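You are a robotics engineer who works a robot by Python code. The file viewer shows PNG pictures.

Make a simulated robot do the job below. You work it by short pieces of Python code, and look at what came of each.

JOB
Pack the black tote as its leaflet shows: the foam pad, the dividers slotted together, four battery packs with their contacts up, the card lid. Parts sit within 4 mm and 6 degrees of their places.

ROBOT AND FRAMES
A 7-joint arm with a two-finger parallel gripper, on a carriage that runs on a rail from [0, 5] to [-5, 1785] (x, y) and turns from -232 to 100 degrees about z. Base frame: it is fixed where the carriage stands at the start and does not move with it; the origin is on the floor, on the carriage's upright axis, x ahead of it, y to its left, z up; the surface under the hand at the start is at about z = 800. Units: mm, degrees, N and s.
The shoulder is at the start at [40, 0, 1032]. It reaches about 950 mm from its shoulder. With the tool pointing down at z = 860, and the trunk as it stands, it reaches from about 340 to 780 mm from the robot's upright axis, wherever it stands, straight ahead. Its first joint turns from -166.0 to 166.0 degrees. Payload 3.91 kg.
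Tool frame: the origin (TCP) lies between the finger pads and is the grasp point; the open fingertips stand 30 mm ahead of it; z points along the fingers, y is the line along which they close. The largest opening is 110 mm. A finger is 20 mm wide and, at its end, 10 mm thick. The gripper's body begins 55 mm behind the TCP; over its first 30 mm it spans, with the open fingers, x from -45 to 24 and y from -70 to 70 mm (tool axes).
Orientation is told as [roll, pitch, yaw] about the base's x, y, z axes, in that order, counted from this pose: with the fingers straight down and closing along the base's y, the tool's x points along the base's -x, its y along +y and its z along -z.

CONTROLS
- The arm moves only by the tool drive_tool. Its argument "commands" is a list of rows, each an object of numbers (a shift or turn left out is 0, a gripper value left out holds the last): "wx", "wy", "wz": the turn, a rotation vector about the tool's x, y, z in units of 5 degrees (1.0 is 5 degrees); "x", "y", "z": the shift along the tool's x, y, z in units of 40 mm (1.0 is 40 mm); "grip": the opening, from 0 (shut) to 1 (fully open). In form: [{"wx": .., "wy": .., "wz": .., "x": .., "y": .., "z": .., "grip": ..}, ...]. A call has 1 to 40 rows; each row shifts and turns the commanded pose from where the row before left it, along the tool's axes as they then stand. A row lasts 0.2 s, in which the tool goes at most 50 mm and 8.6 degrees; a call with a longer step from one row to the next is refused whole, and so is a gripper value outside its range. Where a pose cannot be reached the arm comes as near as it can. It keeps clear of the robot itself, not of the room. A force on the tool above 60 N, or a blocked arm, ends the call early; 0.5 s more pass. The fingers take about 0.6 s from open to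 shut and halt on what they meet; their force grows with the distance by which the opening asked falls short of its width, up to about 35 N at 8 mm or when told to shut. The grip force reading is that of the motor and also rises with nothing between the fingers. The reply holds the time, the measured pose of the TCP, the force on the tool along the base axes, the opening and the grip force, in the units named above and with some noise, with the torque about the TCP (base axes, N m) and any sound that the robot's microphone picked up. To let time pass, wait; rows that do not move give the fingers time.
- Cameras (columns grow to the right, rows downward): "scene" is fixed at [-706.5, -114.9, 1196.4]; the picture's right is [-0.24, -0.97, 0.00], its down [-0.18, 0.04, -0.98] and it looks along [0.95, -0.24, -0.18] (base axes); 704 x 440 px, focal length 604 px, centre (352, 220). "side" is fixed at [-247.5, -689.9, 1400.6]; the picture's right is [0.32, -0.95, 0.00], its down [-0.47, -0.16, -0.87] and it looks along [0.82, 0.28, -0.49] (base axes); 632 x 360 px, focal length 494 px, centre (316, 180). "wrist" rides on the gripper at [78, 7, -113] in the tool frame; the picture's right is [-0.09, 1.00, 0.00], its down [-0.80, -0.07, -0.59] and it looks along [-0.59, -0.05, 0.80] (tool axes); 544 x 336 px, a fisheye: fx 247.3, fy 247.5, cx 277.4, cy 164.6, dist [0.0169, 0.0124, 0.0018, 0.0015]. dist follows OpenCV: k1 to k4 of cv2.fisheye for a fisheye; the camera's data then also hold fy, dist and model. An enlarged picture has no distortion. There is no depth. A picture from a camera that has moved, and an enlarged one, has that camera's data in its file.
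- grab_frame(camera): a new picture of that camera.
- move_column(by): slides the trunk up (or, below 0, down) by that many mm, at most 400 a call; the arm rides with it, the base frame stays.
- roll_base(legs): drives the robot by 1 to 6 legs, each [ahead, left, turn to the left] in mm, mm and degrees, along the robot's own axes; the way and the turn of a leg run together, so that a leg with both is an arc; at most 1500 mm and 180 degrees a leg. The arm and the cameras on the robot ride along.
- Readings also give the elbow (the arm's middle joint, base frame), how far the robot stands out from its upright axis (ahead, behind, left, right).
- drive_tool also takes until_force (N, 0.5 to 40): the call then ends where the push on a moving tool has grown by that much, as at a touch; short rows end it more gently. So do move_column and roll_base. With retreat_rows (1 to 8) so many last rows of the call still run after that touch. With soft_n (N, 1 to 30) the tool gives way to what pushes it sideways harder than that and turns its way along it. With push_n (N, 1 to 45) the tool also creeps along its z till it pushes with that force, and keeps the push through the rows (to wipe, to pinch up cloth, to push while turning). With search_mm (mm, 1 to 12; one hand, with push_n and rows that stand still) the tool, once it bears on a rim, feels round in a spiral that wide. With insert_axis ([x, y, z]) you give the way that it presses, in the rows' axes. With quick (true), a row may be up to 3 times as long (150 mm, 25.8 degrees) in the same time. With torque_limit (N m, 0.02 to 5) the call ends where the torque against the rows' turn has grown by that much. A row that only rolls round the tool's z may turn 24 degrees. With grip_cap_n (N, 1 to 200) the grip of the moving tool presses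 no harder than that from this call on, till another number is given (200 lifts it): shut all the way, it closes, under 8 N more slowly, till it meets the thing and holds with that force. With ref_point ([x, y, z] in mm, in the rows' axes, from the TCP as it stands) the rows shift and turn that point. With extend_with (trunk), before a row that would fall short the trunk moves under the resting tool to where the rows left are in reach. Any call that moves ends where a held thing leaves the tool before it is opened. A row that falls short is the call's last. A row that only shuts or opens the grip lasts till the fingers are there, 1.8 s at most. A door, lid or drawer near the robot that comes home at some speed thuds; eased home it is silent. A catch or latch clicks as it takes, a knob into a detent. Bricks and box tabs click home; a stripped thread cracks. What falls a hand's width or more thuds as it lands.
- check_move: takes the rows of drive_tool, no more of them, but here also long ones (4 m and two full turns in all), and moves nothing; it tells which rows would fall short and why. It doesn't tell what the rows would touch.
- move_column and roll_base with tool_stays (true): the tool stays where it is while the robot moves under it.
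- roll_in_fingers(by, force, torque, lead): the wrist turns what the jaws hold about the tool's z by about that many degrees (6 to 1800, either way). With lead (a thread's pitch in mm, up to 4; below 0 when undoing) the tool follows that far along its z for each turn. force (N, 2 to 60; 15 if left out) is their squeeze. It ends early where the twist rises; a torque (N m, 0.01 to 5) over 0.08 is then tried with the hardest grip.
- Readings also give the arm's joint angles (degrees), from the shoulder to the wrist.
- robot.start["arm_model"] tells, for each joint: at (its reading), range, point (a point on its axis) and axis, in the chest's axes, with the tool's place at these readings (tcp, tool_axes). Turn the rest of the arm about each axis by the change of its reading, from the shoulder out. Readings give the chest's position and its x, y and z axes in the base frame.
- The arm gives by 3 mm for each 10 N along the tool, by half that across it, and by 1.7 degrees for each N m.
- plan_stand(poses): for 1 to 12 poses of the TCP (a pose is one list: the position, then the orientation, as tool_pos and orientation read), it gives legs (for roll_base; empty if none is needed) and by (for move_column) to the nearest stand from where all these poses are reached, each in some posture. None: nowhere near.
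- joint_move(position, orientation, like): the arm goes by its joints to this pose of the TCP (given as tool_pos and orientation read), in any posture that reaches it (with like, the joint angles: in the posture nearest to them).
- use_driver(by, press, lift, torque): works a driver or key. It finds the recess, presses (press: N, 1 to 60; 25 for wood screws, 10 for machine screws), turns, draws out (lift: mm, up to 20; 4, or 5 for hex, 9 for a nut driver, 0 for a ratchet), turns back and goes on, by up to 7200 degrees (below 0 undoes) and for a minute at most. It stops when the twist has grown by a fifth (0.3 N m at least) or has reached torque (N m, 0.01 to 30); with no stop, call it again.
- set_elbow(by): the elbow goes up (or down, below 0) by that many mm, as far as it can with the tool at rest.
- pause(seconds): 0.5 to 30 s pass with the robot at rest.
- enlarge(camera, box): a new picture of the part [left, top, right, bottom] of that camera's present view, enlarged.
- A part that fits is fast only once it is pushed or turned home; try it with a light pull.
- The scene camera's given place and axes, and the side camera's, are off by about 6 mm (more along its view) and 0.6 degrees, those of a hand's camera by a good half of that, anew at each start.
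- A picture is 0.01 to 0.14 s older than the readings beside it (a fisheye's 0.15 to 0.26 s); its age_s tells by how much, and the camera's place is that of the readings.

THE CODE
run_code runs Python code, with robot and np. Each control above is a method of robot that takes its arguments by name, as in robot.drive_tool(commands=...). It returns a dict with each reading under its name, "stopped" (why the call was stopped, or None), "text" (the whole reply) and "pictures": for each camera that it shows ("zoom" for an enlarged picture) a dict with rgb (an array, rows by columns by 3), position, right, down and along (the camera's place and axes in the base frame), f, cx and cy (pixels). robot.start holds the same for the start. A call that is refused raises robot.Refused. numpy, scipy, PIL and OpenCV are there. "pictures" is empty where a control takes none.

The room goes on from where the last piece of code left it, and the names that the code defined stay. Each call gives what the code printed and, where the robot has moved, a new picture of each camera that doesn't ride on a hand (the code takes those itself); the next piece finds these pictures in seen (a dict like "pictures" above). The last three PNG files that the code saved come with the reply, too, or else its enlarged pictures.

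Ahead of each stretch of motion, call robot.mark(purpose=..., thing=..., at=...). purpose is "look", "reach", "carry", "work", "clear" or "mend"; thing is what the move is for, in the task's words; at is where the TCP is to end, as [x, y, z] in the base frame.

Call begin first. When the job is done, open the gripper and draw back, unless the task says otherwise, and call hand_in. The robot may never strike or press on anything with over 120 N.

Request:
begin()

```text
The code runs in /workdir/runs/start0.
time_s: 0.0
tool_pos: [81.2, -424.5, 1049.5]
orientation: [-0.1, -0.2, 0.1]
wrist_force: [-0.3, 0.4, 0.4]
moment: [0.0, 0.03, 0.02]
gripper_width: 110.2
grasp_force: 0.2
joint angles: [70.1, 9.1, -15.8, 111.4, 2.9, 59.8, -87.3]
elbow: [62.3, -92.9, 1401.4]
trunk travel left (down, up): [-477.0, 113.0]
robot x, y, heading: [-1.9, 0.7, -0.1]
stands out: [209.0, 209.0, 1995.0, 494.0]
chest position: [1.0, -0.1, 1031.6]
chest axes: [[1.0, 0.0, 0.0], [0.0, 1.0, 0.0], [0.0, 0.0, 1.0]]
at 0 s; pictures: scene, side
```

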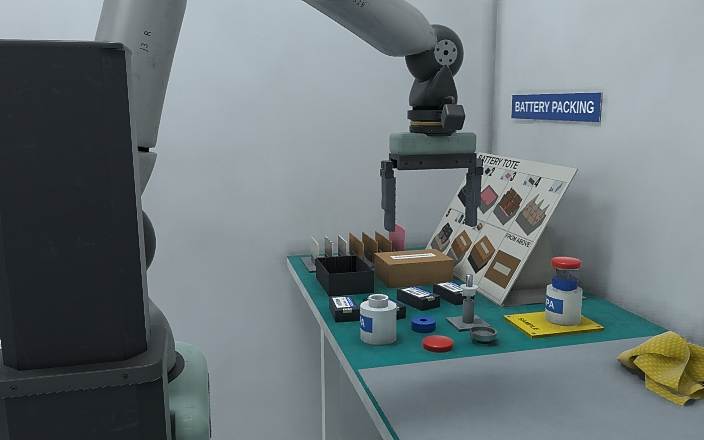

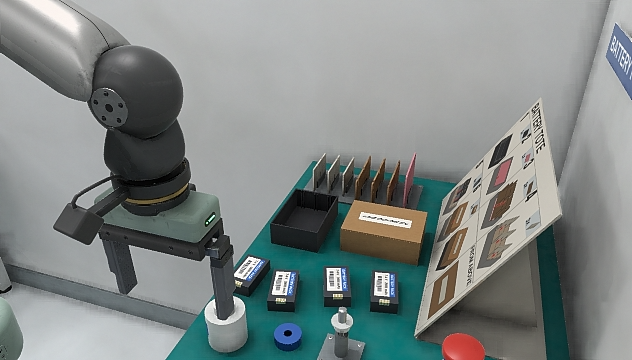

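```python
from PIL import Image
print(robot.start.keys())
print(robot.start['arm_model'])
def save(p,n):
    Image.fromarray(p['rgb']).save(n)
r=robot.enlarge(camera='scene',box=[420,140,590,310]); print(r['text']); save(r['pictures']['zoom'],'a.png'); print(r['pictures']['zoom']['rgb'].shape)
r=robot.enlarge(camera='side',box=[260,140,440,280]); save(r['pictures']['zoom'],'b.png')
r=robot.grab_frame(camera='wrist'); save(r['pictures']['wrist'],'c.png'); print({k:v for k,v in r['pictures']['wrist'].items() if k!='rgb'})
```

```text
dict_keys(['stopped', 'text', 'time_s', 'tool_pos', 'orientation', 'wrist_force', 'moment', 'gripper_width', 'grasp_force', 'joint angles', 'elbow', 'trunk travel left (down, up)', 'robot x, y, heading', 'stands out', 'chest position', 'chest axes', 'pictures', 'arm_model'])
{'at': [70.08, 9.05, -15.79, 111.44, 2.93, 59.75, -87.26], 'range': [[-164.0, 164.0], [-84.0, 118.0], [-147.0, 147.0], [2.0, 147.0], [-164.0, 164.0], [-115.0, 115.0], [-172.0, 172.0]], 'point': [[40.0, 0.0, -160.0], [40.0, 0.0, 0.0], [46.1, -16.9, 112.6], [62.9, -93.5, 369.5], [70.8, -211.8, 344.4], [81.5, -423.3, 221.5], [81.6, -423.4, 151.5]], 'axis': [[0.0, 0.0, -1.0], [0.9401, 0.3408, 0.0], [0.0536, -0.1479, 0.9875], [0.9962, 0.0752, -0.0428], [0.0436, -0.8638, -0.5019], [0.9988, 0.0497, 0.0013], [0.0014, -0.0021, -1.0]], 'slides': [False, False, False, False, False, False, False], 'tcp': [81.8, -423.7, 16.5], 'tool_axes': [[-1.0, -0.0019, -0.0014], [-0.0019, 1.0, -0.0021], [0.0014, -0.0021, -1.0]]}
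2.59 times; it has an f, cx and cy of its own
(440, 704, 3)
{'position': array([   2.5, -417.4, 1160.9]), 'right': array([ 0.0856,  0.9963, -0.0027]), 'down': array([ 0.7998, -0.0671,  0.5966]), 'along': array([ 0.5942, -0.0532, -0.8026]), 'f': 247.3, 'cx': 277.4, 'cy': 164.6, 'fy': 247.5, 'dist': array([0.0169, 0.0124, 0.0018, 0.0015]), 'model': 'fisheye', 'age_s': 0.206}
at 0 s; pictures: a.png, b.png, c.png
```

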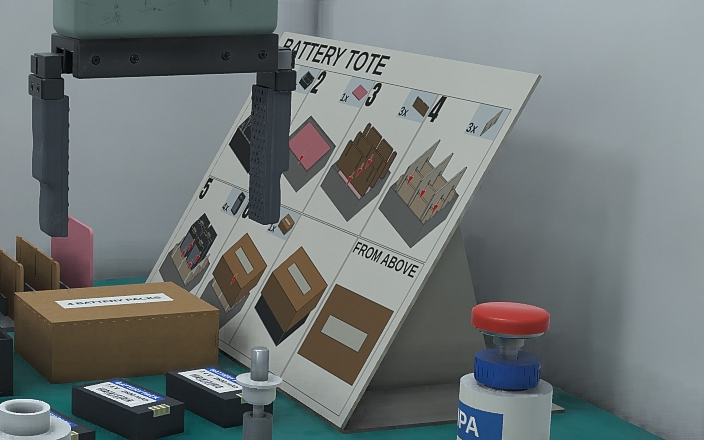

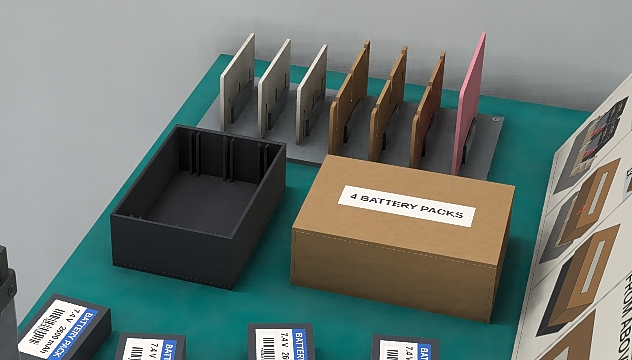

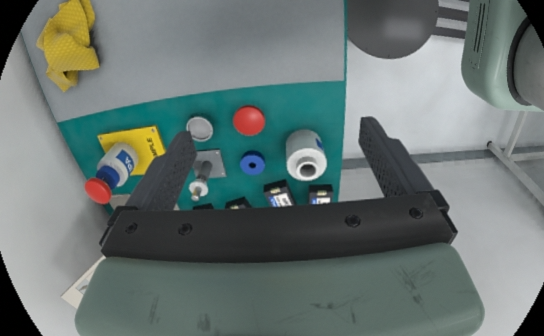

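```python
import cv2
def zoom(cam,box,n=None):
    r=robot.enlarge(camera=cam,box=box); p=r['pictures']['zoom']
    if n: save(p,n)
    return p
z1=zoom('scene',[480,170,568,240],'a.png')
z2=zoom('scene',[425,210,525,283],'b.png')
z3=zoom('side',[460,170,560,280],'c.png')
for z in (z1,z2,z3): print({k:v for k,v in z.items() if k!='rgb'}, z['rgb'].shape)
```

```text
{'position': array([-706.5, -114.9, 1196.4]), 'right': array([-0.2434, -0.9699,  0.    ]), 'down': array([-0.1769,  0.0444, -0.9832]), 'along': array([ 0.9537, -0.2394, -0.1824]), 'f': 3799.4, 'cx': -729.1, 'cy': 314.3, 'age_s': 0.022} (440, 704, 3)
{'position': array([-706.5, -114.9, 1196.4]), 'right': array([-0.2434, -0.9699,  0.    ]), 'down': array([-0.1769,  0.0444, -0.9832]), 'along': array([ 0.9537, -0.2394, -0.1824]), 'f': 3643.2, 'cx': -389.4, 'cy': 60.3, 'age_s': 0.022} (440, 704, 3)
{'position': array([-247.5, -689.9, 1400.6]), 'right': array([ 0.323 , -0.9464,  0.    ]), 'down': array([-0.4679, -0.1597, -0.8692]), 'along': array([ 0.8226,  0.2807, -0.4944]), 'f': 1618.5, 'cx': -318.9, 'cy': 32.7, 'age_s': 0.017} (360, 632, 3)
at 0 s; pictures: a.png, b.png, c.png
```

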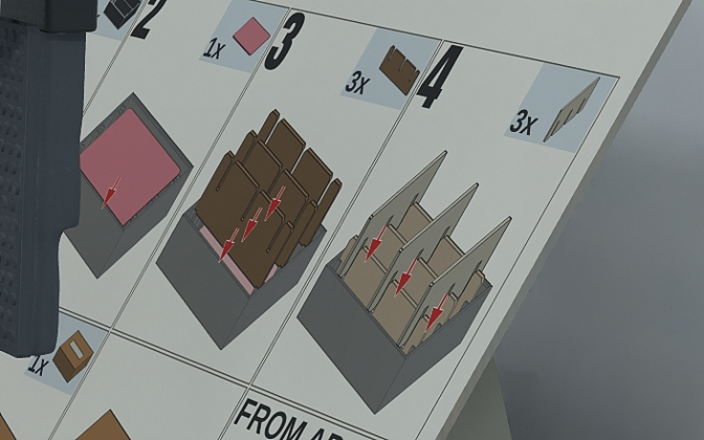

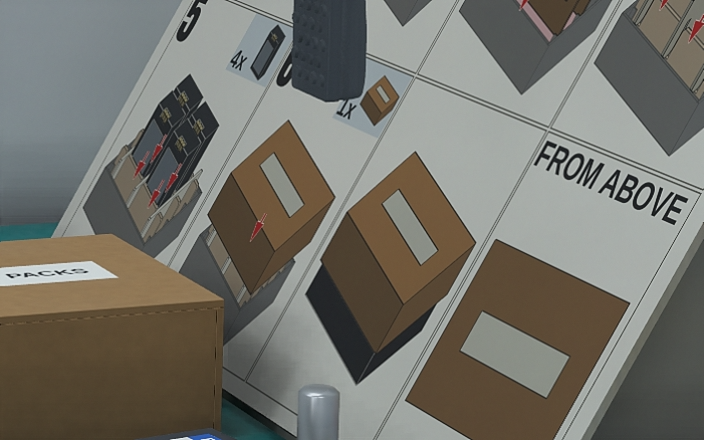

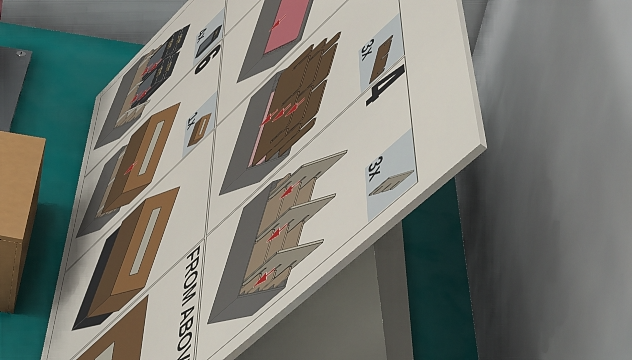

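```python
def ray(p,u,v):
    if p.get('model')=='fisheye':
        K=np.array([[p['f'],0,p['cx']],[0,p['fy'],p['cy']],[0,0,1]])
        q=cv2.fisheye.undistortPoints(np.array([[[u,v]]],float),K,np.array(p['dist']))[0,0]
        x,y=q
    else:
        x=(u-p['cx'])/p['f']; y=(v-p['cy'])/p['f']
    d=np.array(p['right'])*x+np.array(p['down'])*y+np.array(p['along'])
    return np.array(p['position'],float),d/np.linalg.norm(d)
def proj(p,X):
    X=np.asarray(X,float); D=X-np.array(p['position'])
    x=D@np.array(p['right']); y=D@np.array(p['down']); z=D@np.array(p['along'])
    if p.get('model')=='fisheye':
        r=np.hypot(x,y); th=np.arctan2(r,z); k=p['dist']
        td=th*(1+k[0]*th**2+k[1]*th**4+k[2]*th**6+k[3]*th**8)
        return np.stack([p['cx']+p['f']*td*x/np.maximum(r,1e-9),p['cy']+p['fy']*td*y/np.maximum(r,1e-9)],-1)
    return np.stack([p['cx']+p['f']*x/z,p['cy']+p['f']*y/z],-1)
def onz(p,u,v,z):
    o,d=ray(p,u,v); return o+d*(z-o[2])/d[2]
def tri(*obs):
    A=np.zeros((3,3)); b=np.zeros(3); R=[]
    for p,u,v in obs:
        o,d=ray(p,u,v); M=np.eye(3)-np.outer(d,d); A+=M; b+=M@o; R.append((o,M))
    X=np.linalg.solve(A,b); return X,[round(float(np.linalg.norm(M@(X-o))),2) for o,M in R]
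def mosaic(cam,box,S=6):
    base=robot.start['pictures'][cam]; H,W=base['rgb'].shape[:2]
    tw,th=W/S,H/S
    l,t,r_,b=box
    out=np.zeros((int((b-t)*S),int((r_-l)*S),3),np.float32); wt=np.zeros(out.shape[:2],np.float32)
    m=dict(position=base['position'],right=base['right'],down=base['down'],along=base['along'],f=base['f']*S,cx=(base['cx']-l)*S,cy=(base['cy']-t)*S)
    nx=int(np.ceil((r_-l-tw)/(tw*0.9)))+1; ny=int(np.ceil((b-t-th)/(th*0.9)))+1
    for x0 in np.linspace(l,r_-tw,nx):
        for y0 in np.linspace(t,b-th,ny):
            z=zoom(cam,[float(x0),float(y0),float(x0+tw),float(y0+th)])
            s=m['f']/z['f']
            M=np.array([[s,0,m['cx']-s*z['cx']],[0,s,m['cy']-s*z['cy']]])
            w=cv2.warpAffine(np.ones((H,W),np.float32),M,out.shape[1::-1])
            out+=cv2.warpAffine(z['rgb'].astype(np.float32),M,out.shape[1::-1]); wt+=w
    m['rgb']=(out/np.maximum(wt,1e-3)[...,None]).clip(0,255).astype(np.uint8)
    return m
np.set_printoptions(precision=2,suppress=True)
for c in ('scene','side'): print({k:v for k,v in robot.start['pictures'][c].items() if k!='rgb'})
MS=mosaic('scene',[280,140,610,360]); MD=mosaic('side',[190,90,570,350])
save(MS,'ms.png'); save(MD,'md.png')
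S0=robot.start['pictures']['scene']; D0=robot.start['pictures']['side']
print(tri((S0,578,168),(D0,560,217)), tri((S0,502,305),(D0,415,337)), tri((S0,478,152),(D0,541,97)))
```

```text
{'position': array([-706.5, -114.9, 1196.4]), 'right': array([-0.24, -0.97,  0.  ]), 'down': array([-0.18,  0.04, -0.98]), 'along': array([ 0.95, -0.24, -0.18]), 'f': 604.4, 'cx': 352.0, 'cy': 220.0, 'age_s': 0.022}
{'position': array([-247.5, -689.9, 1400.6]), 'right': array([ 0.32, -0.95,  0.  ]), 'down': array([-0.47, -0.16, -0.87]), 'along': array([ 0.82,  0.28, -0.49]), 'f': 494.5, 'cx': 316.0, 'cy': 180.0, 'age_s': 0.017}
(array([ 287.3 , -801.39, 1085.25]), [0.64, 0.64]) (array([ 299.73, -661.48,  826.88]), [2.69, 2.69]) (array([ 708.16, -800.94, 1084.68]), [2.1, 2.1])
at 0 s; pictures: ms.png
```

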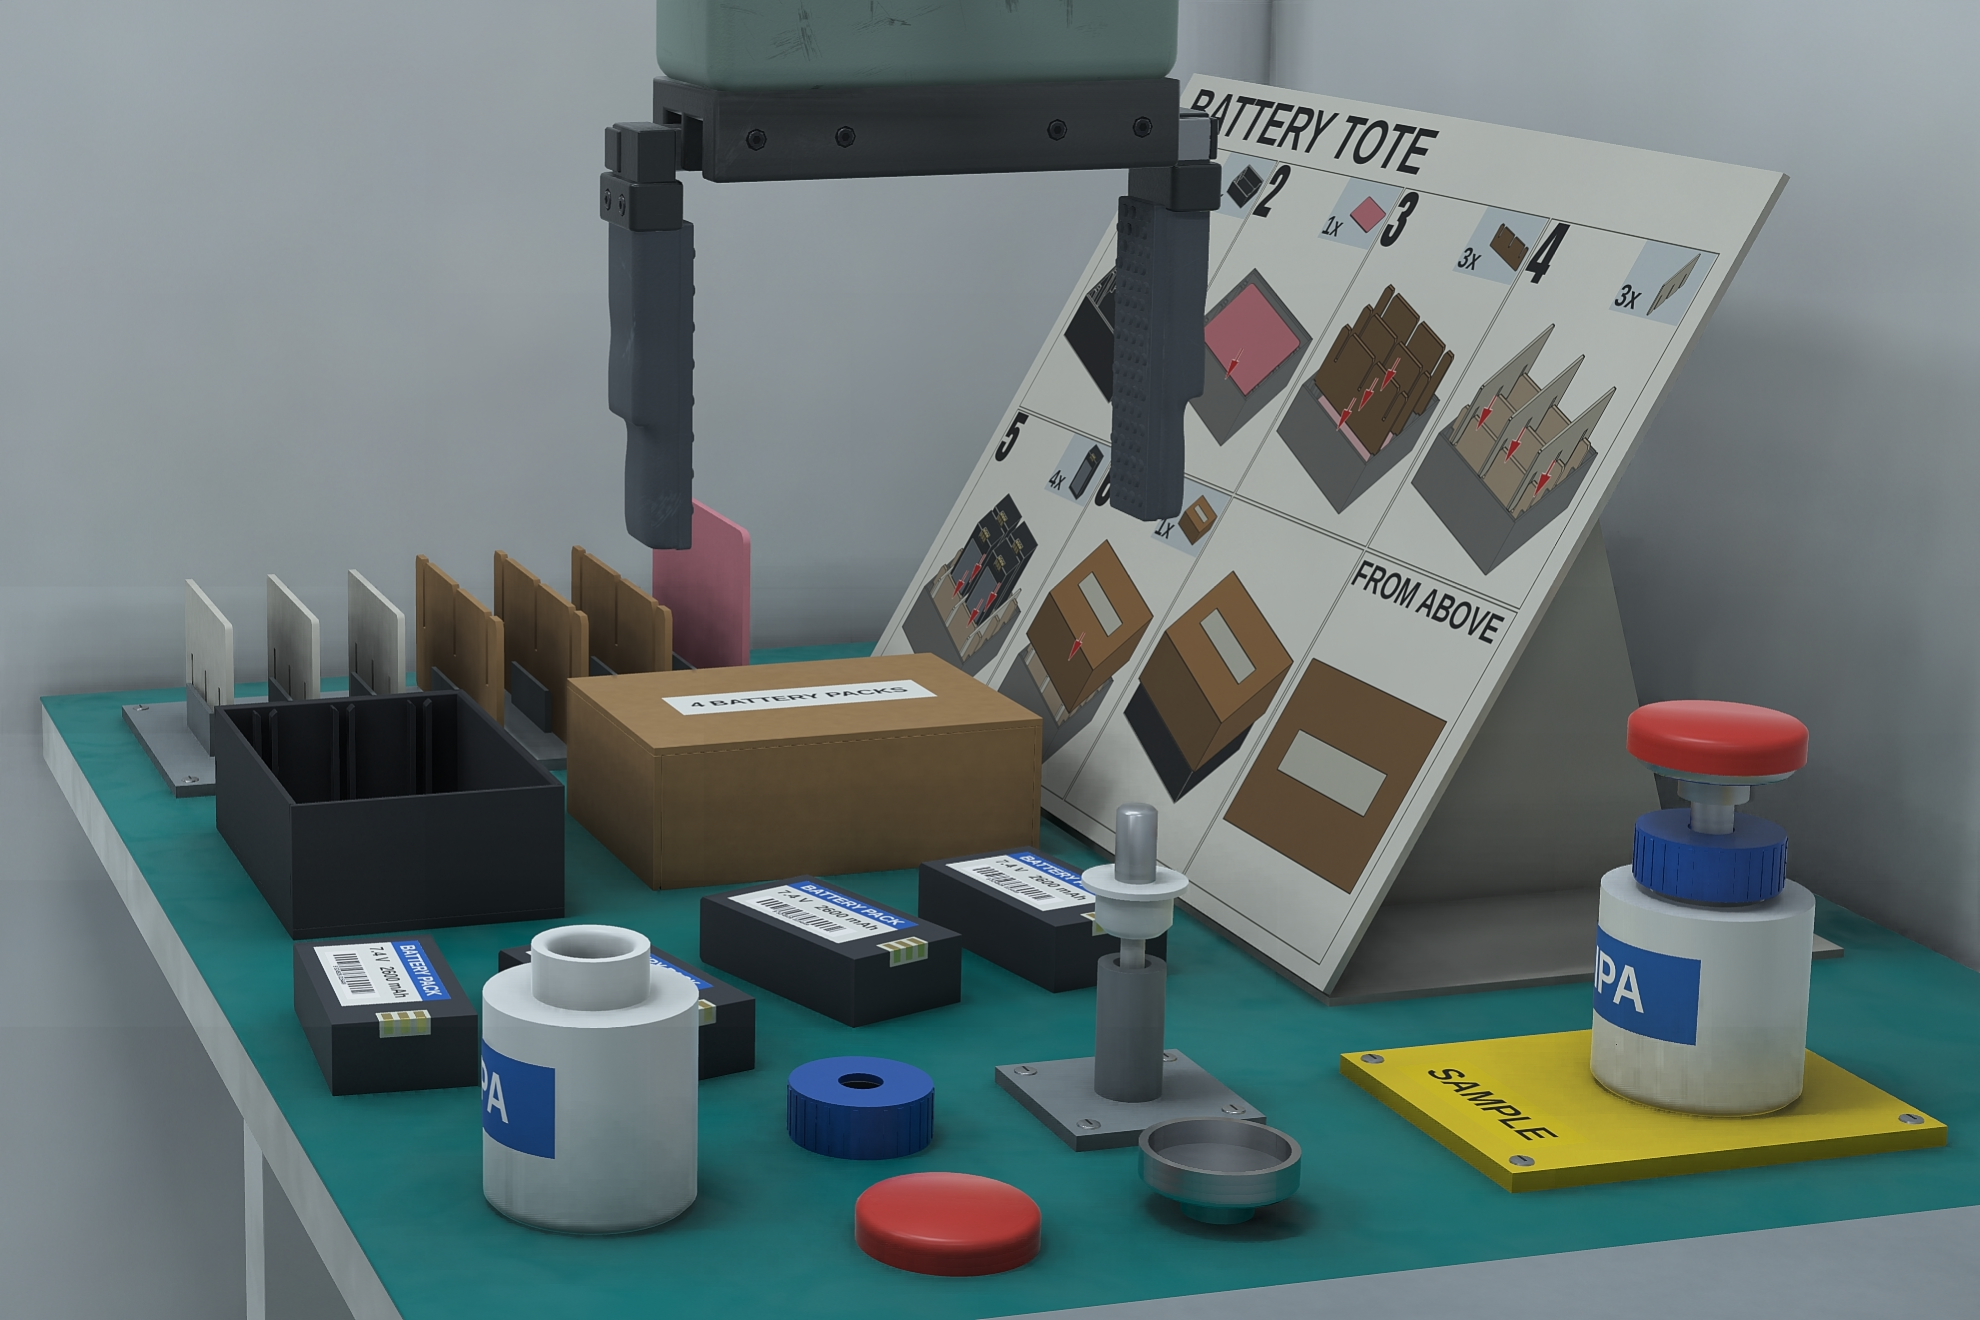

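View /workdir/runs/start0/md.png

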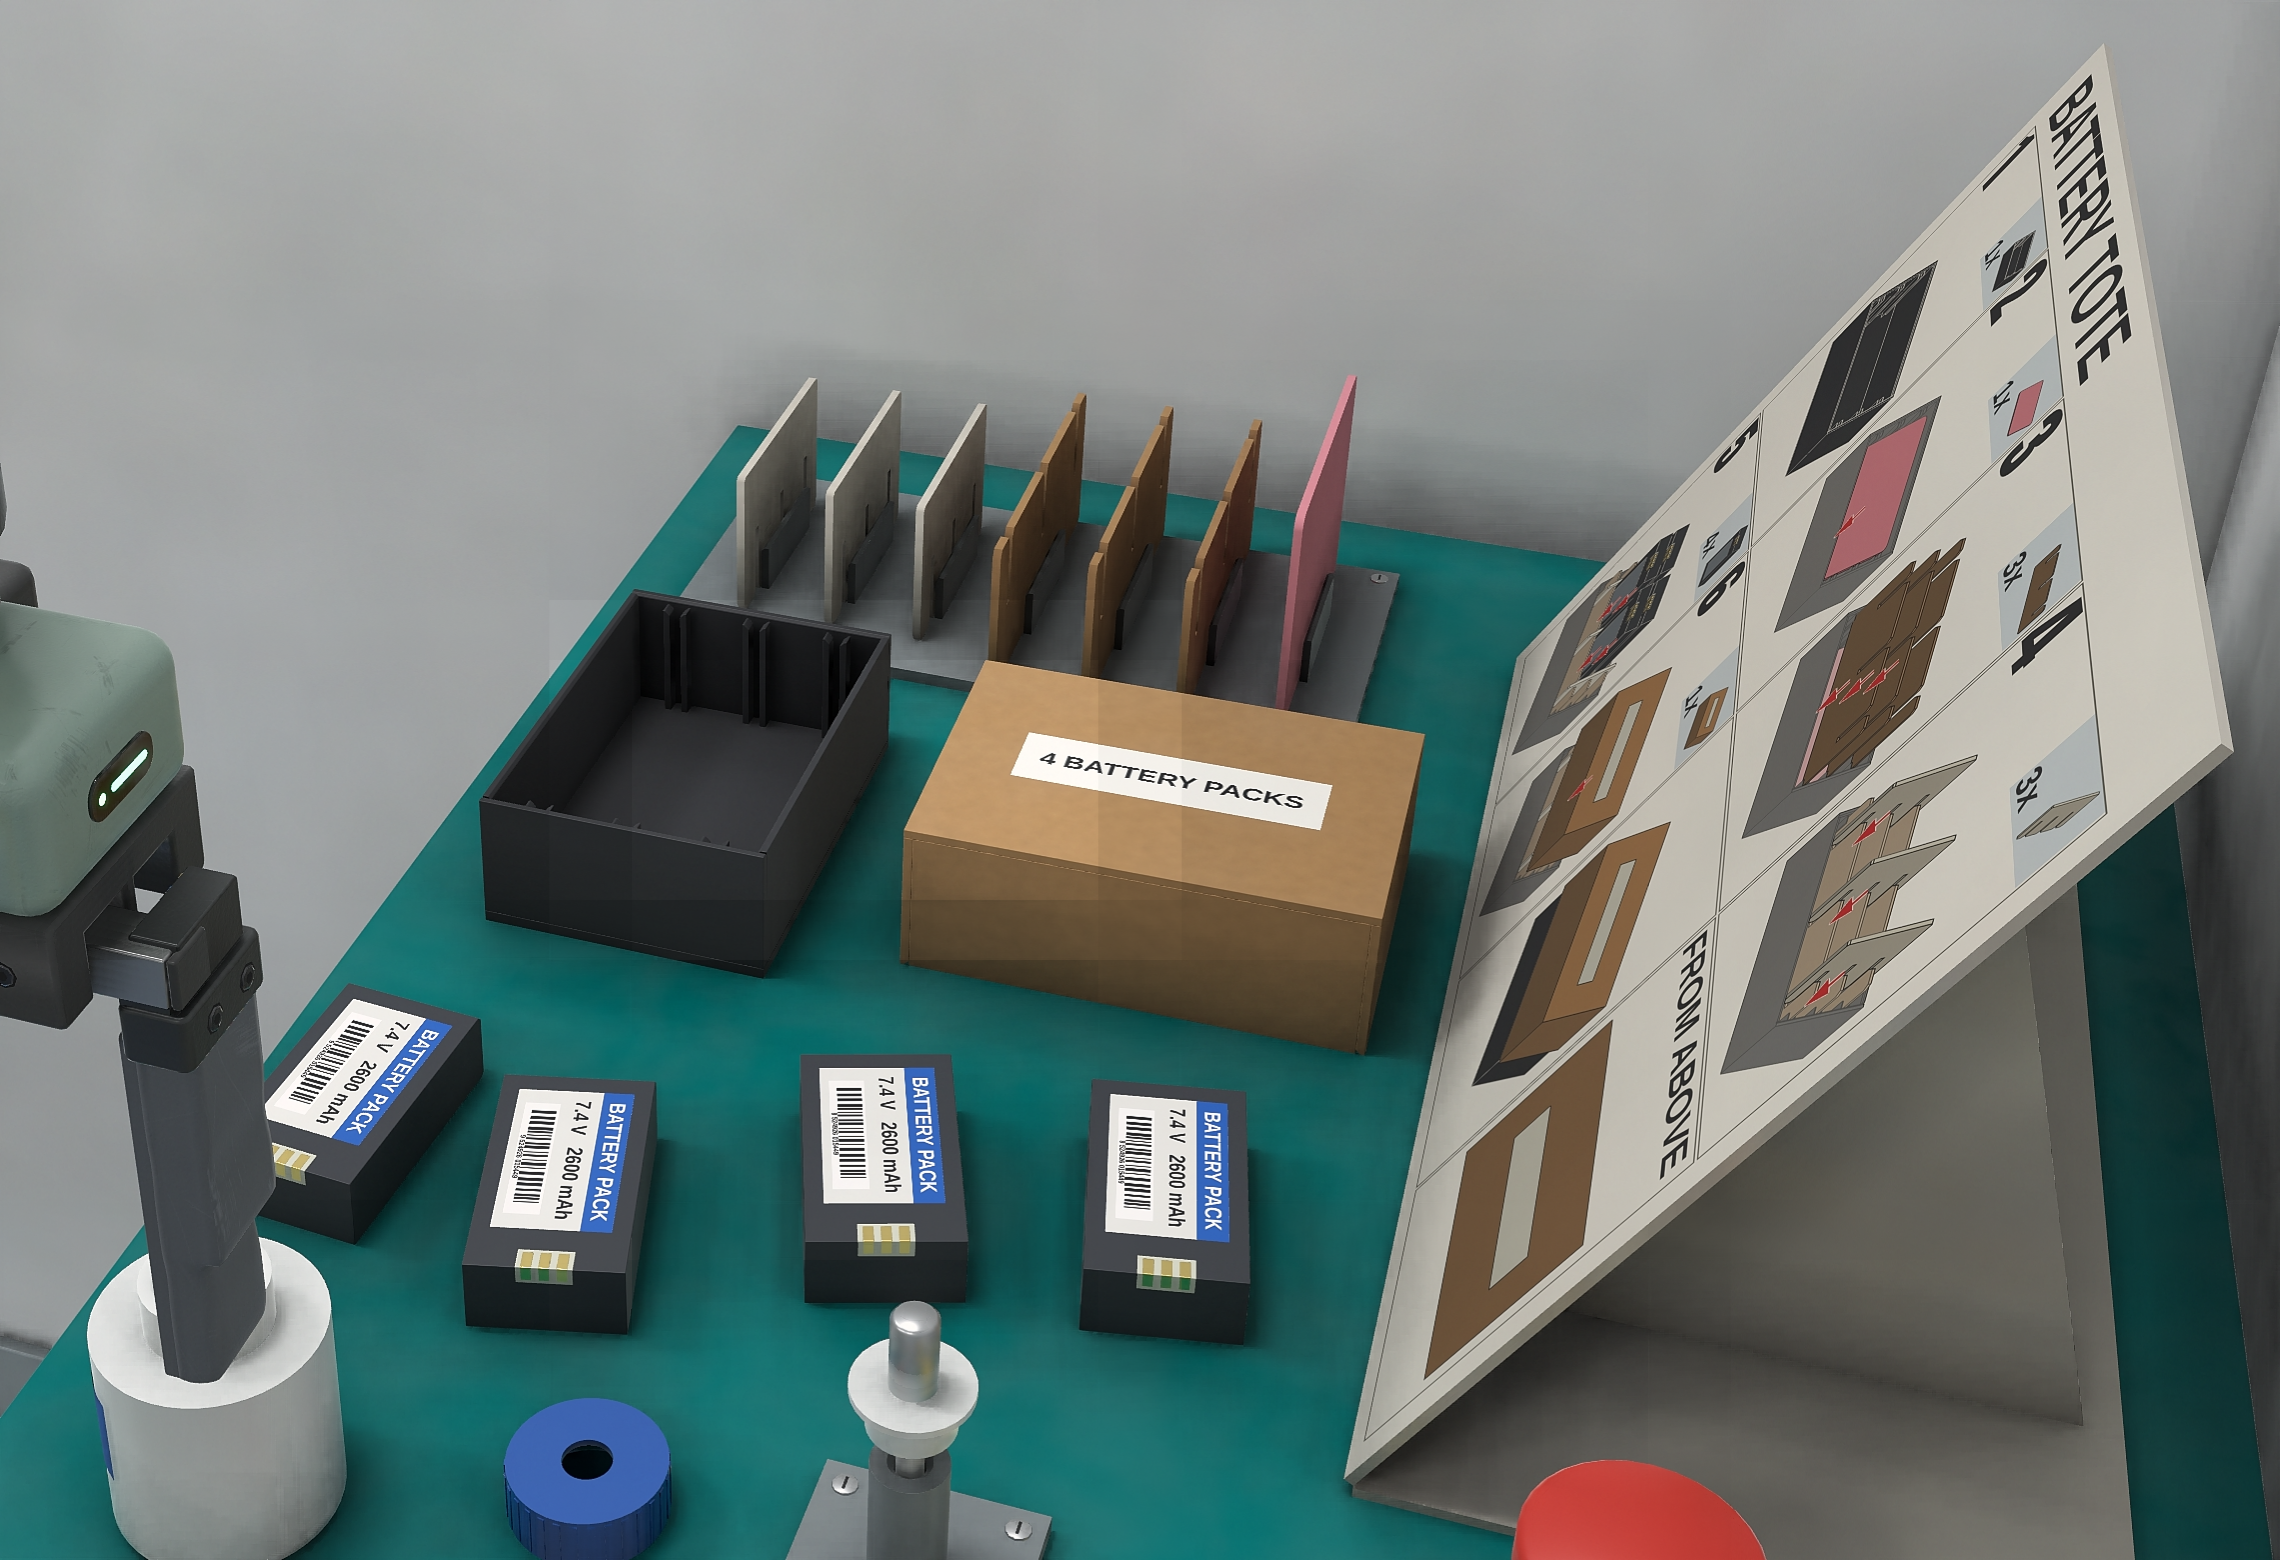

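```python
def ortho(p,O,U,V,W,H,s=4):
    uu,vv=np.meshgrid(np.arange(int(W*s))/s,np.arange(int(H*s))/s)
    X=np.array(O)+uu[...,None]*np.array(U)+vv[...,None]*np.array(V)
    q=proj(p,X).astype(np.float32)
    return cv2.remap(p['rgb'],q[...,0]-0.5,q[...,1]-0.5,cv2.INTER_CUBIC)
TR=tri((S0,578,168),(D0,560,217))[0]; BR=tri((S0,502,305),(D0,415,337))[0]; TL=tri((S0,478,152),(D0,541,97))[0]
U=(TR-TL)/np.linalg.norm(TR-TL); V=(BR-TR)/np.linalg.norm(BR-TR)
Image.fromarray(ortho(MS,TL,U,V,430,300,4)).save('a.png')
Image.fromarray(ortho(MD,TL,U,V,430,320,4)).save('b.png')
```

```text
at 0 s; pictures: a.png, b.png
```

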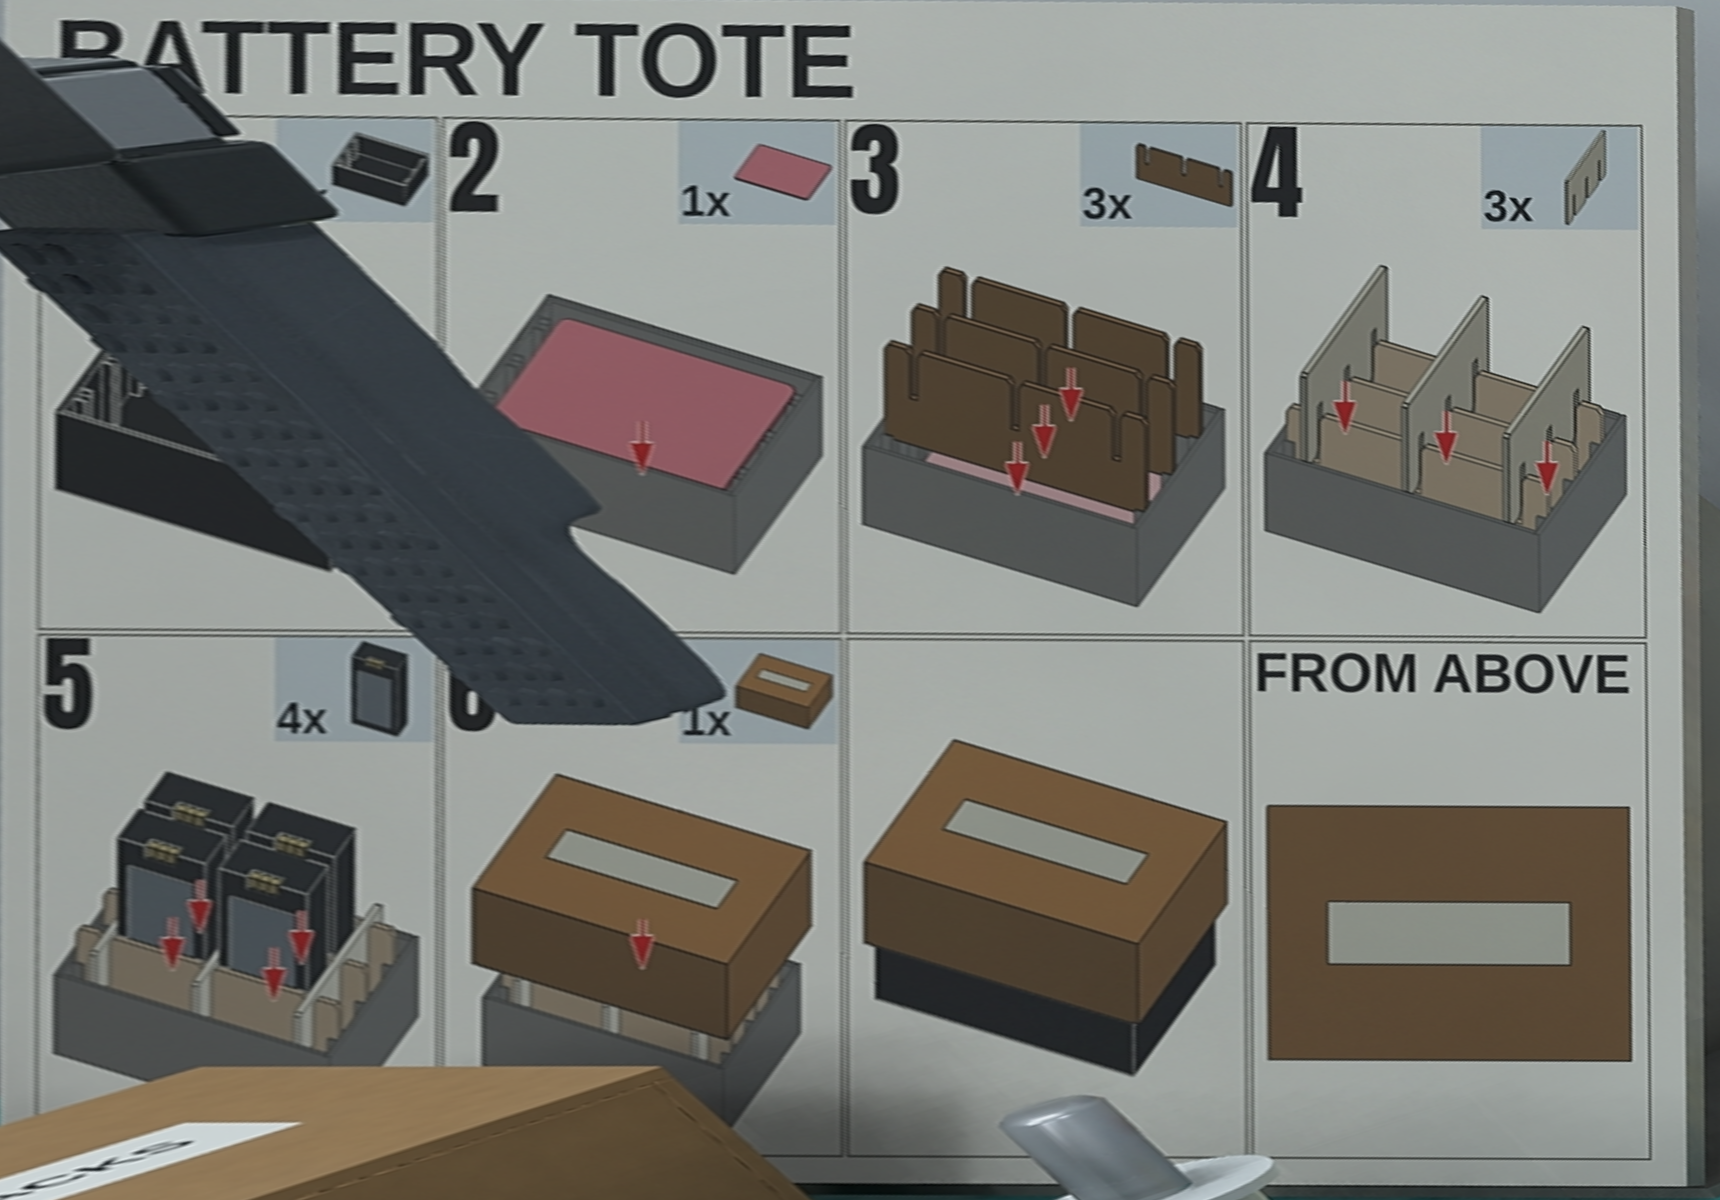

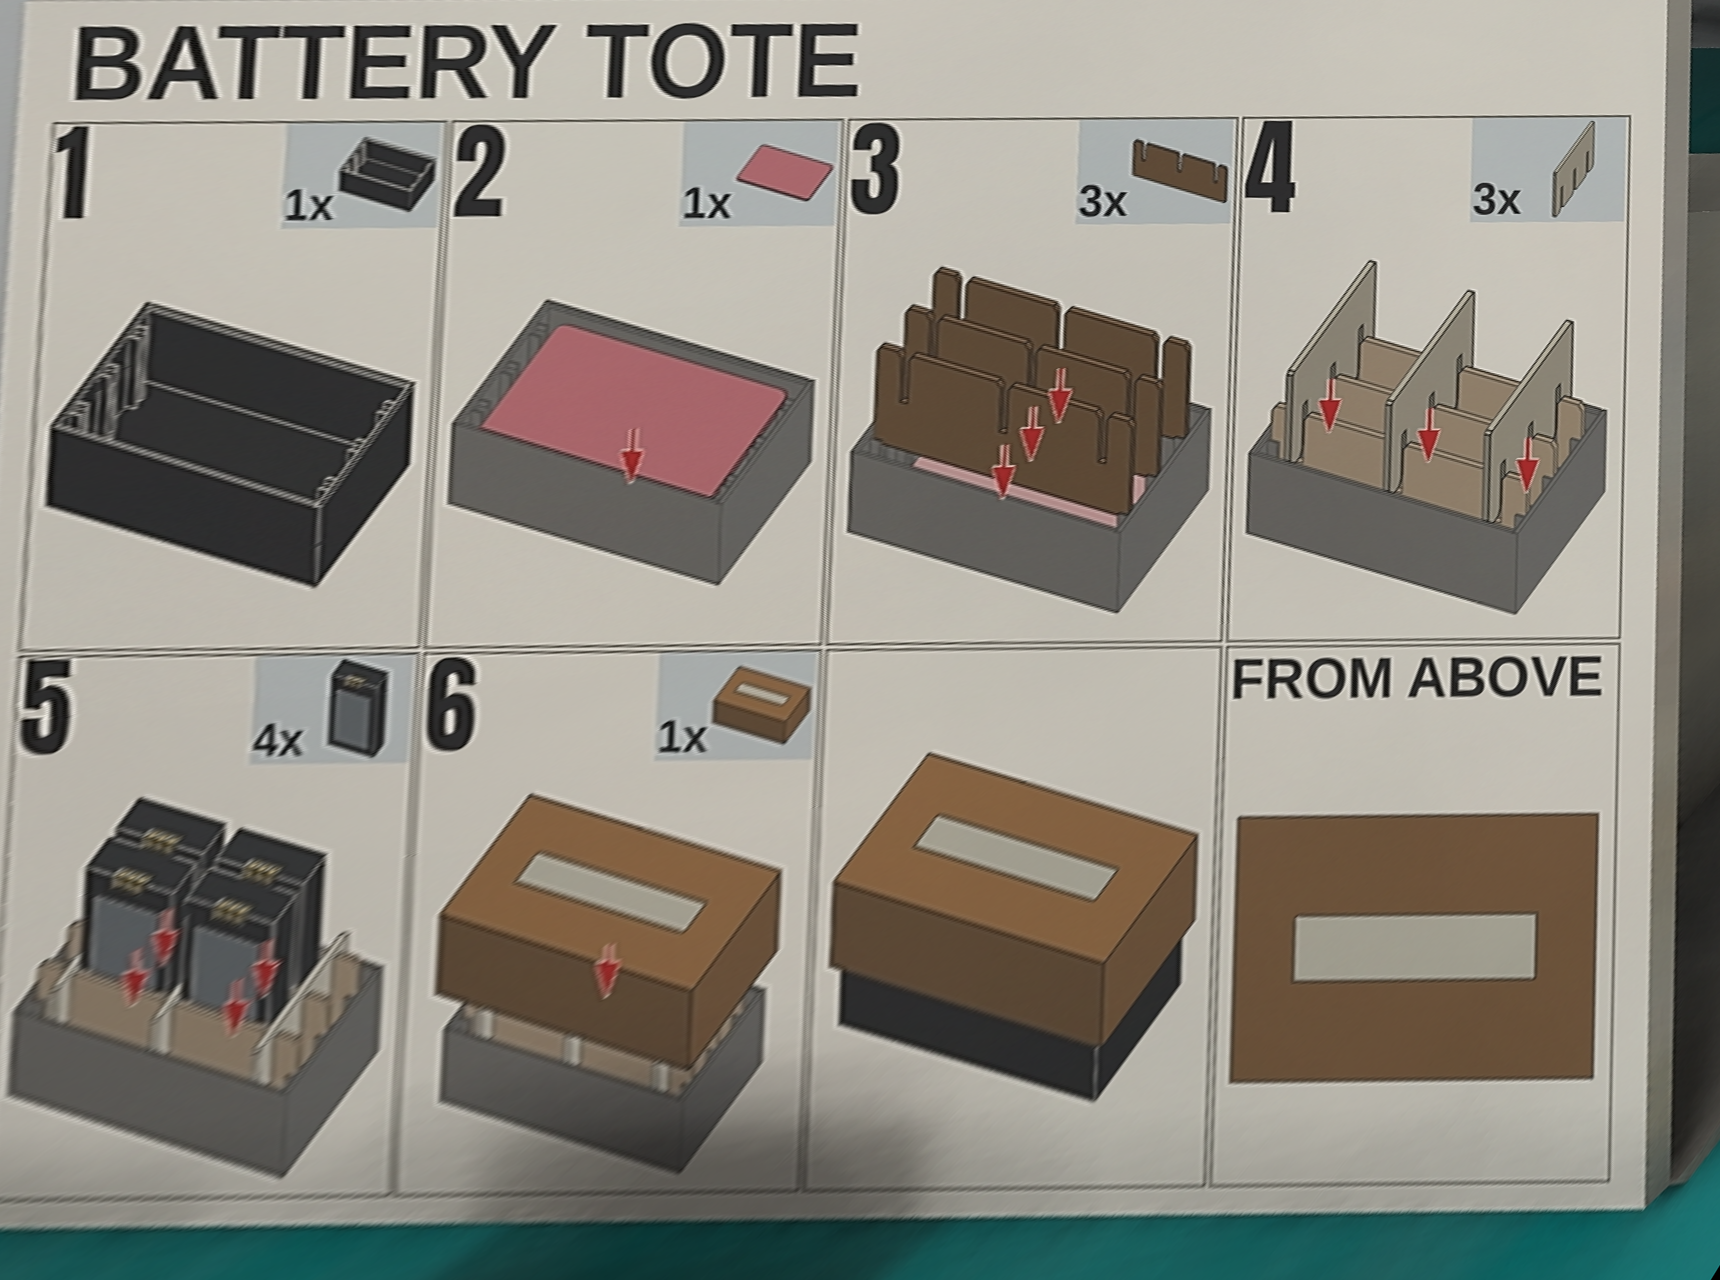

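```python
C={'tote_nl':((293,805),(480,798)),'tote_nr':((563,785),(766,853)),'tote_fl':((216,707),(636,590)),'tote_fr':((461,690),(890,634)),
'tote_bnl':((294,936),(487,920)),'tote_bnr':((564,914),(766,977)),
'lid_nl':((655,748),(905,829)),'lid_nr':((1042,718),(1381,919)),'lid_fl':((568,679),(989,660)),'lid_fr':((931,653),(1424,735)),'lid_bnl':((656,889),(901,963)),
'table':((41,698),(738,425)),
'b1_fl':((294,941),(349,984)),'b1_fr':((433,936),(481,1019)),'b1_nr':((478,1015),(351,1185)),
'b3_fl':((701,897),(801,1055)),'b3_fr':((810,876),(951,1055)),'b3_nl':((853,957),(805,1242)),'b3_nr':((961,934),(968,1241)),'b3_bnl':((853,1026),(806,1302)),'b3_bnr':((960,1001),(966,1302)),
'b4_fl':((919,864),(1092,1080)),'b4_nl':((1056,925),(1084,1270)),'b4_bnl':((1056,991),(1080,1330)),
'b2_nr':((755,1000),(627,1273)),'b2_bnr':((755,1068),(628,1333)),'b2_fl':((499,948),(504,1075)),
'leaf_tr':((1784,173),(2220,743)),'leaf_tl':((1193,73),(2103,44)),'leaf_br':((1326,991),(1344,1478)),
'screw1':((1025,1070),(845,1483)),'blue':((860,1080),(587,1460)),
'g1n':((229,624),(741,481)),'g1f':((189,579),(813,379)),'g2n':((315,618),(830,492)),'g2f':((271,575),(896,391)),'g3n':((400,613),(921,504)),'g3f':((353,570),(983,404)),
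'k1n':((498,617),(1000,540)),'k1f':((421,555),(1081,394)),'k2n':((583,612),(1095,555)),'k2f':((499,551),(1168,407)),'k3n':((666,607),(1193,570)),'k3f':((577,546),(1257,420)),
'pad_n':((744,530),(1300,514))}
for k,(a,b) in C.items(): print(k,*tri((MS,*a),(MD,*b)))
```

```text
tote_nl [ 457.26 -357.74  865.08] [1.21, 1.21]
tote_nr [ 457.78 -452.99  865.55] [1.19, 1.19]
tote_fl [ 594.85 -357.77  865.18] [0.53, 0.53]
tote_fr [ 593.02 -452.12  866.56] [0.59, 0.59]
tote_bnl [ 456.45 -357.96  818.58] [0.58, 0.58]
tote_bnr [ 456.26 -453.44  819.37] [0.84, 0.84]
lid_nl [ 475.83 -491.95  871.5 ] [1.06, 1.06]
lid_nr [ 474.02 -637.58  873.77] [1.08, 1.08]
lid_fl [ 579.79 -490.65  871.64] [0.53, 0.53]
lid_fr [ 576.17 -635.89  874.43] [0.76, 0.76]
lid_bnl [ 474.84 -492.38  820.41] [1.35, 1.35]
table [ 809.86 -321.28  819.18] [0.66, 0.66]
b1_fl [ 387.84 -343.4   839.49] [0.88, 0.88]
b1_fr [ 385.08 -388.24  839.05] [1.54, 1.54]
b1_nr [ 307.5  -382.77  838.54] [1.5, 1.5]
b3_fl [ 398.66 -483.81  840.64] [1.18, 1.18]
b3_fr [ 410.73 -526.09  841.75] [1.8, 1.8]
b3_nl [ 324.05 -509.35  841.35] [1.26, 1.26]
b3_nr [ 337.86 -551.06  841.64] [1.61, 1.61]
b3_bnl [ 324.7  -509.79  818.65] [1.65, 1.65]
b3_bnr [ 338.14 -551.32  819.16] [1.78, 1.78]
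b4_fl [ 413.9  -567.1   841.64] [1.25, 1.25]
b4_nl [ 336.29 -583.24  842.58] [1.52, 1.52]
b4_bnl [ 336.23 -583.59  820.63] [1.96, 1.96]
b2_nr [ 299.13 -467.86  839.19] [1.78, 1.78]
b2_bnr [ 298.69 -467.91  817.69] [1.98, 1.98]
b2_fl [ 363.23 -404.77  840.08] [0.97, 0.97]
leaf_tr [ 293.77 -802.98 1084.1 ] [1.01, 1.01]
leaf_tl [ 702.43 -799.98 1085.24] [1.38, 1.38]
leaf_br [ 300.89 -659.9   826.39] [2.82, 2.82]
screw1 [ 262.06 -540.68  823.53] [2.2, 2.2]
blue [ 240.17 -479.7   833.2 ] [1.83, 1.83]
g1n [ 656.44 -375.41  881.66] [0.52, 0.52]
g1f [ 743.53 -375.2   881.89] [0.18, 0.18]
g2n [ 656.86 -409.69  882.45] [0.09, 0.09]
g2f [ 742.56 -409.44  882.32] [0.18, 0.18]
g3n [ 657.58 -444.05  882.79] [0.33, 0.33]
g3f [ 742.07 -444.36  882.71] [0.13, 0.13]
k1n [ 638.35 -478.69  883.95] [0.92, 0.92]
k1f [ 760.81 -478.34  883.62] [0.1, 0.1]
k2n [ 637.51 -513.1   884.46] [1.16, 1.16]
k2f [ 760.28 -512.53  883.81] [0.18, 0.18]
k3n [ 637.99 -547.57  884.57] [1.23, 1.23]
k3f [ 759.15 -546.92  884.51] [0.18, 0.18]
pad_n [ 639.93 -581.19  912.89] [0.11, 0.11]
at 0 s; pictures: none, as the robot has not moved
```

```python
import time
w1=zoom('wrist',[170,100,350,211],'a.png'); print({k:v for k,v in w1.items() if k!='rgb'})
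GD=mosaic('side',[40,170,260,330]); save(GD,'b.png')
for i in range(5):
    r=robot.grab_frame(camera='wrist'); print(r.keys(), r['pictures']['wrist']['position'],r['pictures']['wrist']['along']*100)
print(r['text'])
```

```text
{'position': array([   2.5, -417.4, 1160.9]), 'right': array([ 0.09,  1.  , -0.  ]), 'down': array([ 0.8 , -0.07,  0.6 ]), 'along': array([ 0.59, -0.05, -0.8 ]), 'f': 696.2, 'cx': 329.0, 'cy': 300.5, 'age_s': 0.206}
dict_keys(['stopped', 'text', 'taken', 'pictures']) [   2.5 -417.4 1160.9] [ 59.42  -5.32 -80.26]
dict_keys(['stopped', 'text', 'taken', 'pictures']) [   2.5 -417.4 1160.9] [ 59.42  -5.32 -80.26]
dict_keys(['stopped', 'text', 'taken', 'pictures']) [   2.5 -417.4 1160.9] [ 59.42  -5.32 -80.26]
dict_keys(['stopped', 'text', 'taken', 'pictures']) [   2.5 -417.4 1160.9] [ 59.42  -5.32 -80.26]
dict_keys(['stopped', 'text', 'taken', 'pictures']) [   2.5 -417.4 1160.9] [ 59.42  -5.32 -80.26]
taken
at 0 s; pictures: a.png, b.png
```

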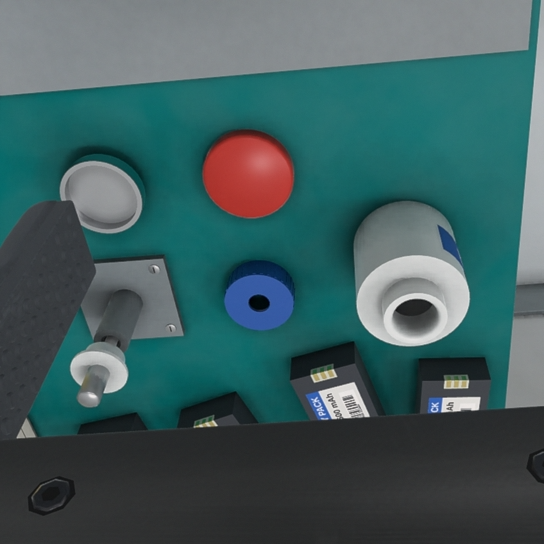

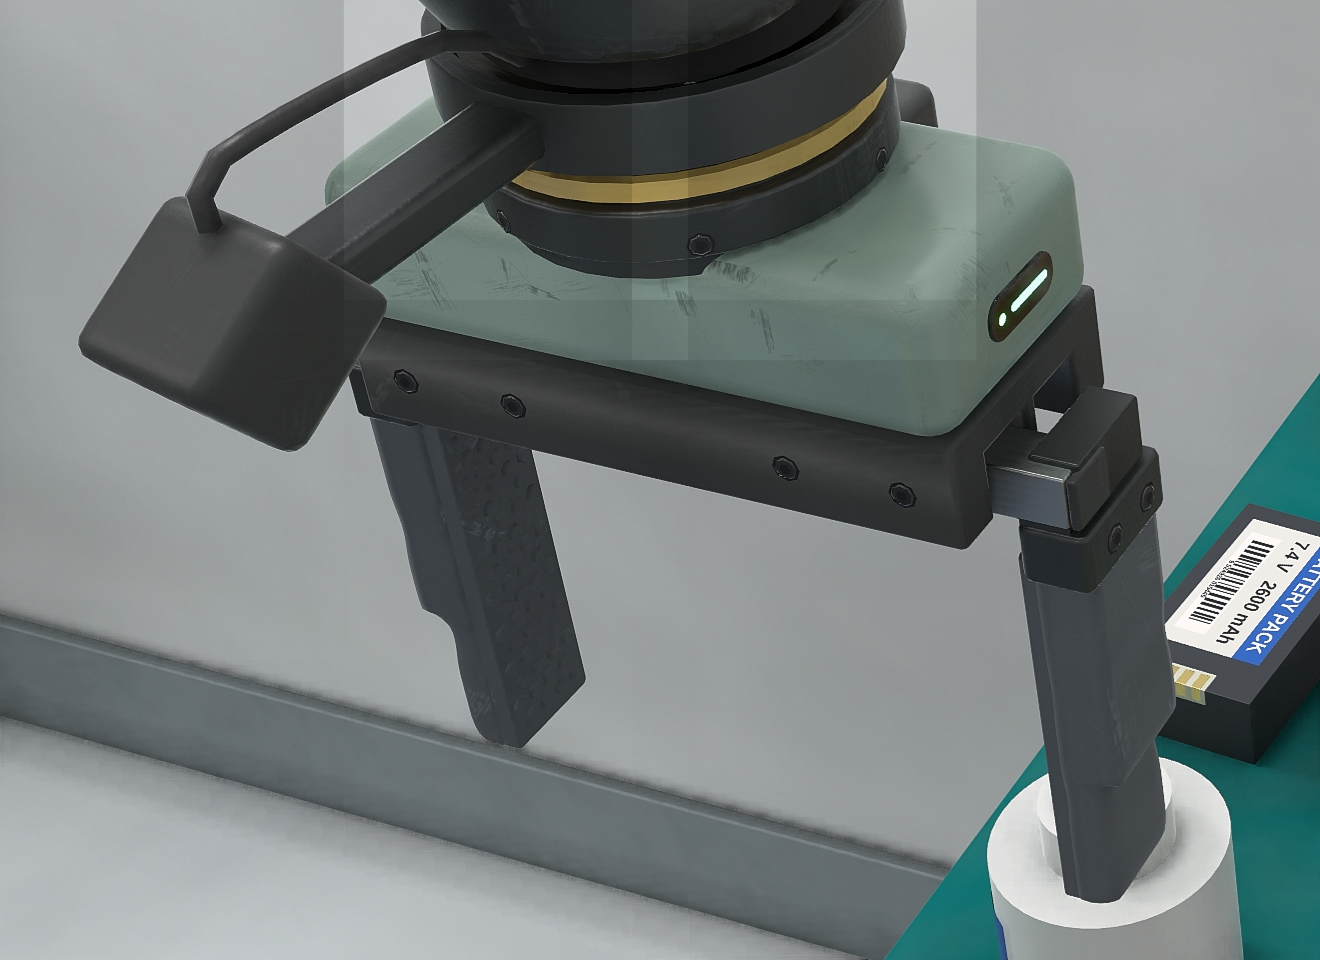

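```python
def wmosaic(xr,yr,F=1000,tile=90):
    # pinhole mosaic of wrist camera over normalised coords xr,yr
    base=robot.grab_frame(camera='wrist')['pictures']['wrist']
    W=int((xr[1]-xr[0])*F); H=int((yr[1]-yr[0])*F)
    m=dict(position=base['position'],right=base['right'],down=base['down'],along=base['along'],f=F,cx=-xr[0]*F,cy=-yr[0]*F,cam='wrist')
    gx,gy=np.meshgrid(np.linspace(*xr,15),np.linspace(*yr,15))
    X=base['position']+100*(gx[...,None]*base['right']+gy[...,None]*base['down']+base['along'])
    q=proj(base,X).reshape(-1,2); l,t=np.maximum(q.min(0),0); r_,b=np.minimum(q.max(0),[544,336])
    out=np.zeros((H,W,3),np.float32); wt=np.zeros((H,W),np.float32)
    nx=max(1,int(np.ceil((r_-l-tile)/(tile*0.8)))+1); ny=max(1,int(np.ceil((b-t-tile)/(tile*0.8)))+1)
    for x0 in np.linspace(l,max(l,r_-tile),nx):
        for y0 in np.linspace(t,max(t,b-tile),ny):
            try: z=zoom('wrist',[float(x0),float(y0),float(min(544,x0+tile)),float(min(336,y0+tile))])
            except Exception as e: print(e); continue
            if np.abs(z['along']-base['along']).max()>1e-3: print('axes differ')
            s=F/z['f']; h,w=z['rgb'].shape[:2]
            M=np.array([[s,0,m['cx']-0.5-s*(z['cx']-0.5)],[0,s,m['cy']-0.5-s*(z['cy']-0.5)]])
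            win=np.outer(np.minimum(np.arange(h)+1,h-np.arange(h)),np.minimum(np.arange(w)+1,w-np.arange(w))).astype(np.float32)
            out+=cv2.warpAffine(z['rgb'].astype(np.float32)*win[...,None],M,(W,H)); wt+=cv2.warpAffine(win,M,(W,H))
    m['rgb']=(out/np.maximum(wt,1e-3)[...,None]).clip(0,255).astype(np.uint8)
    return m
W0=wmosaic((-0.95,0.7),(-0.4,0.35),F=1200); save(W0,'a.png')
```

```text
at 0 s; pictures: a.png
```

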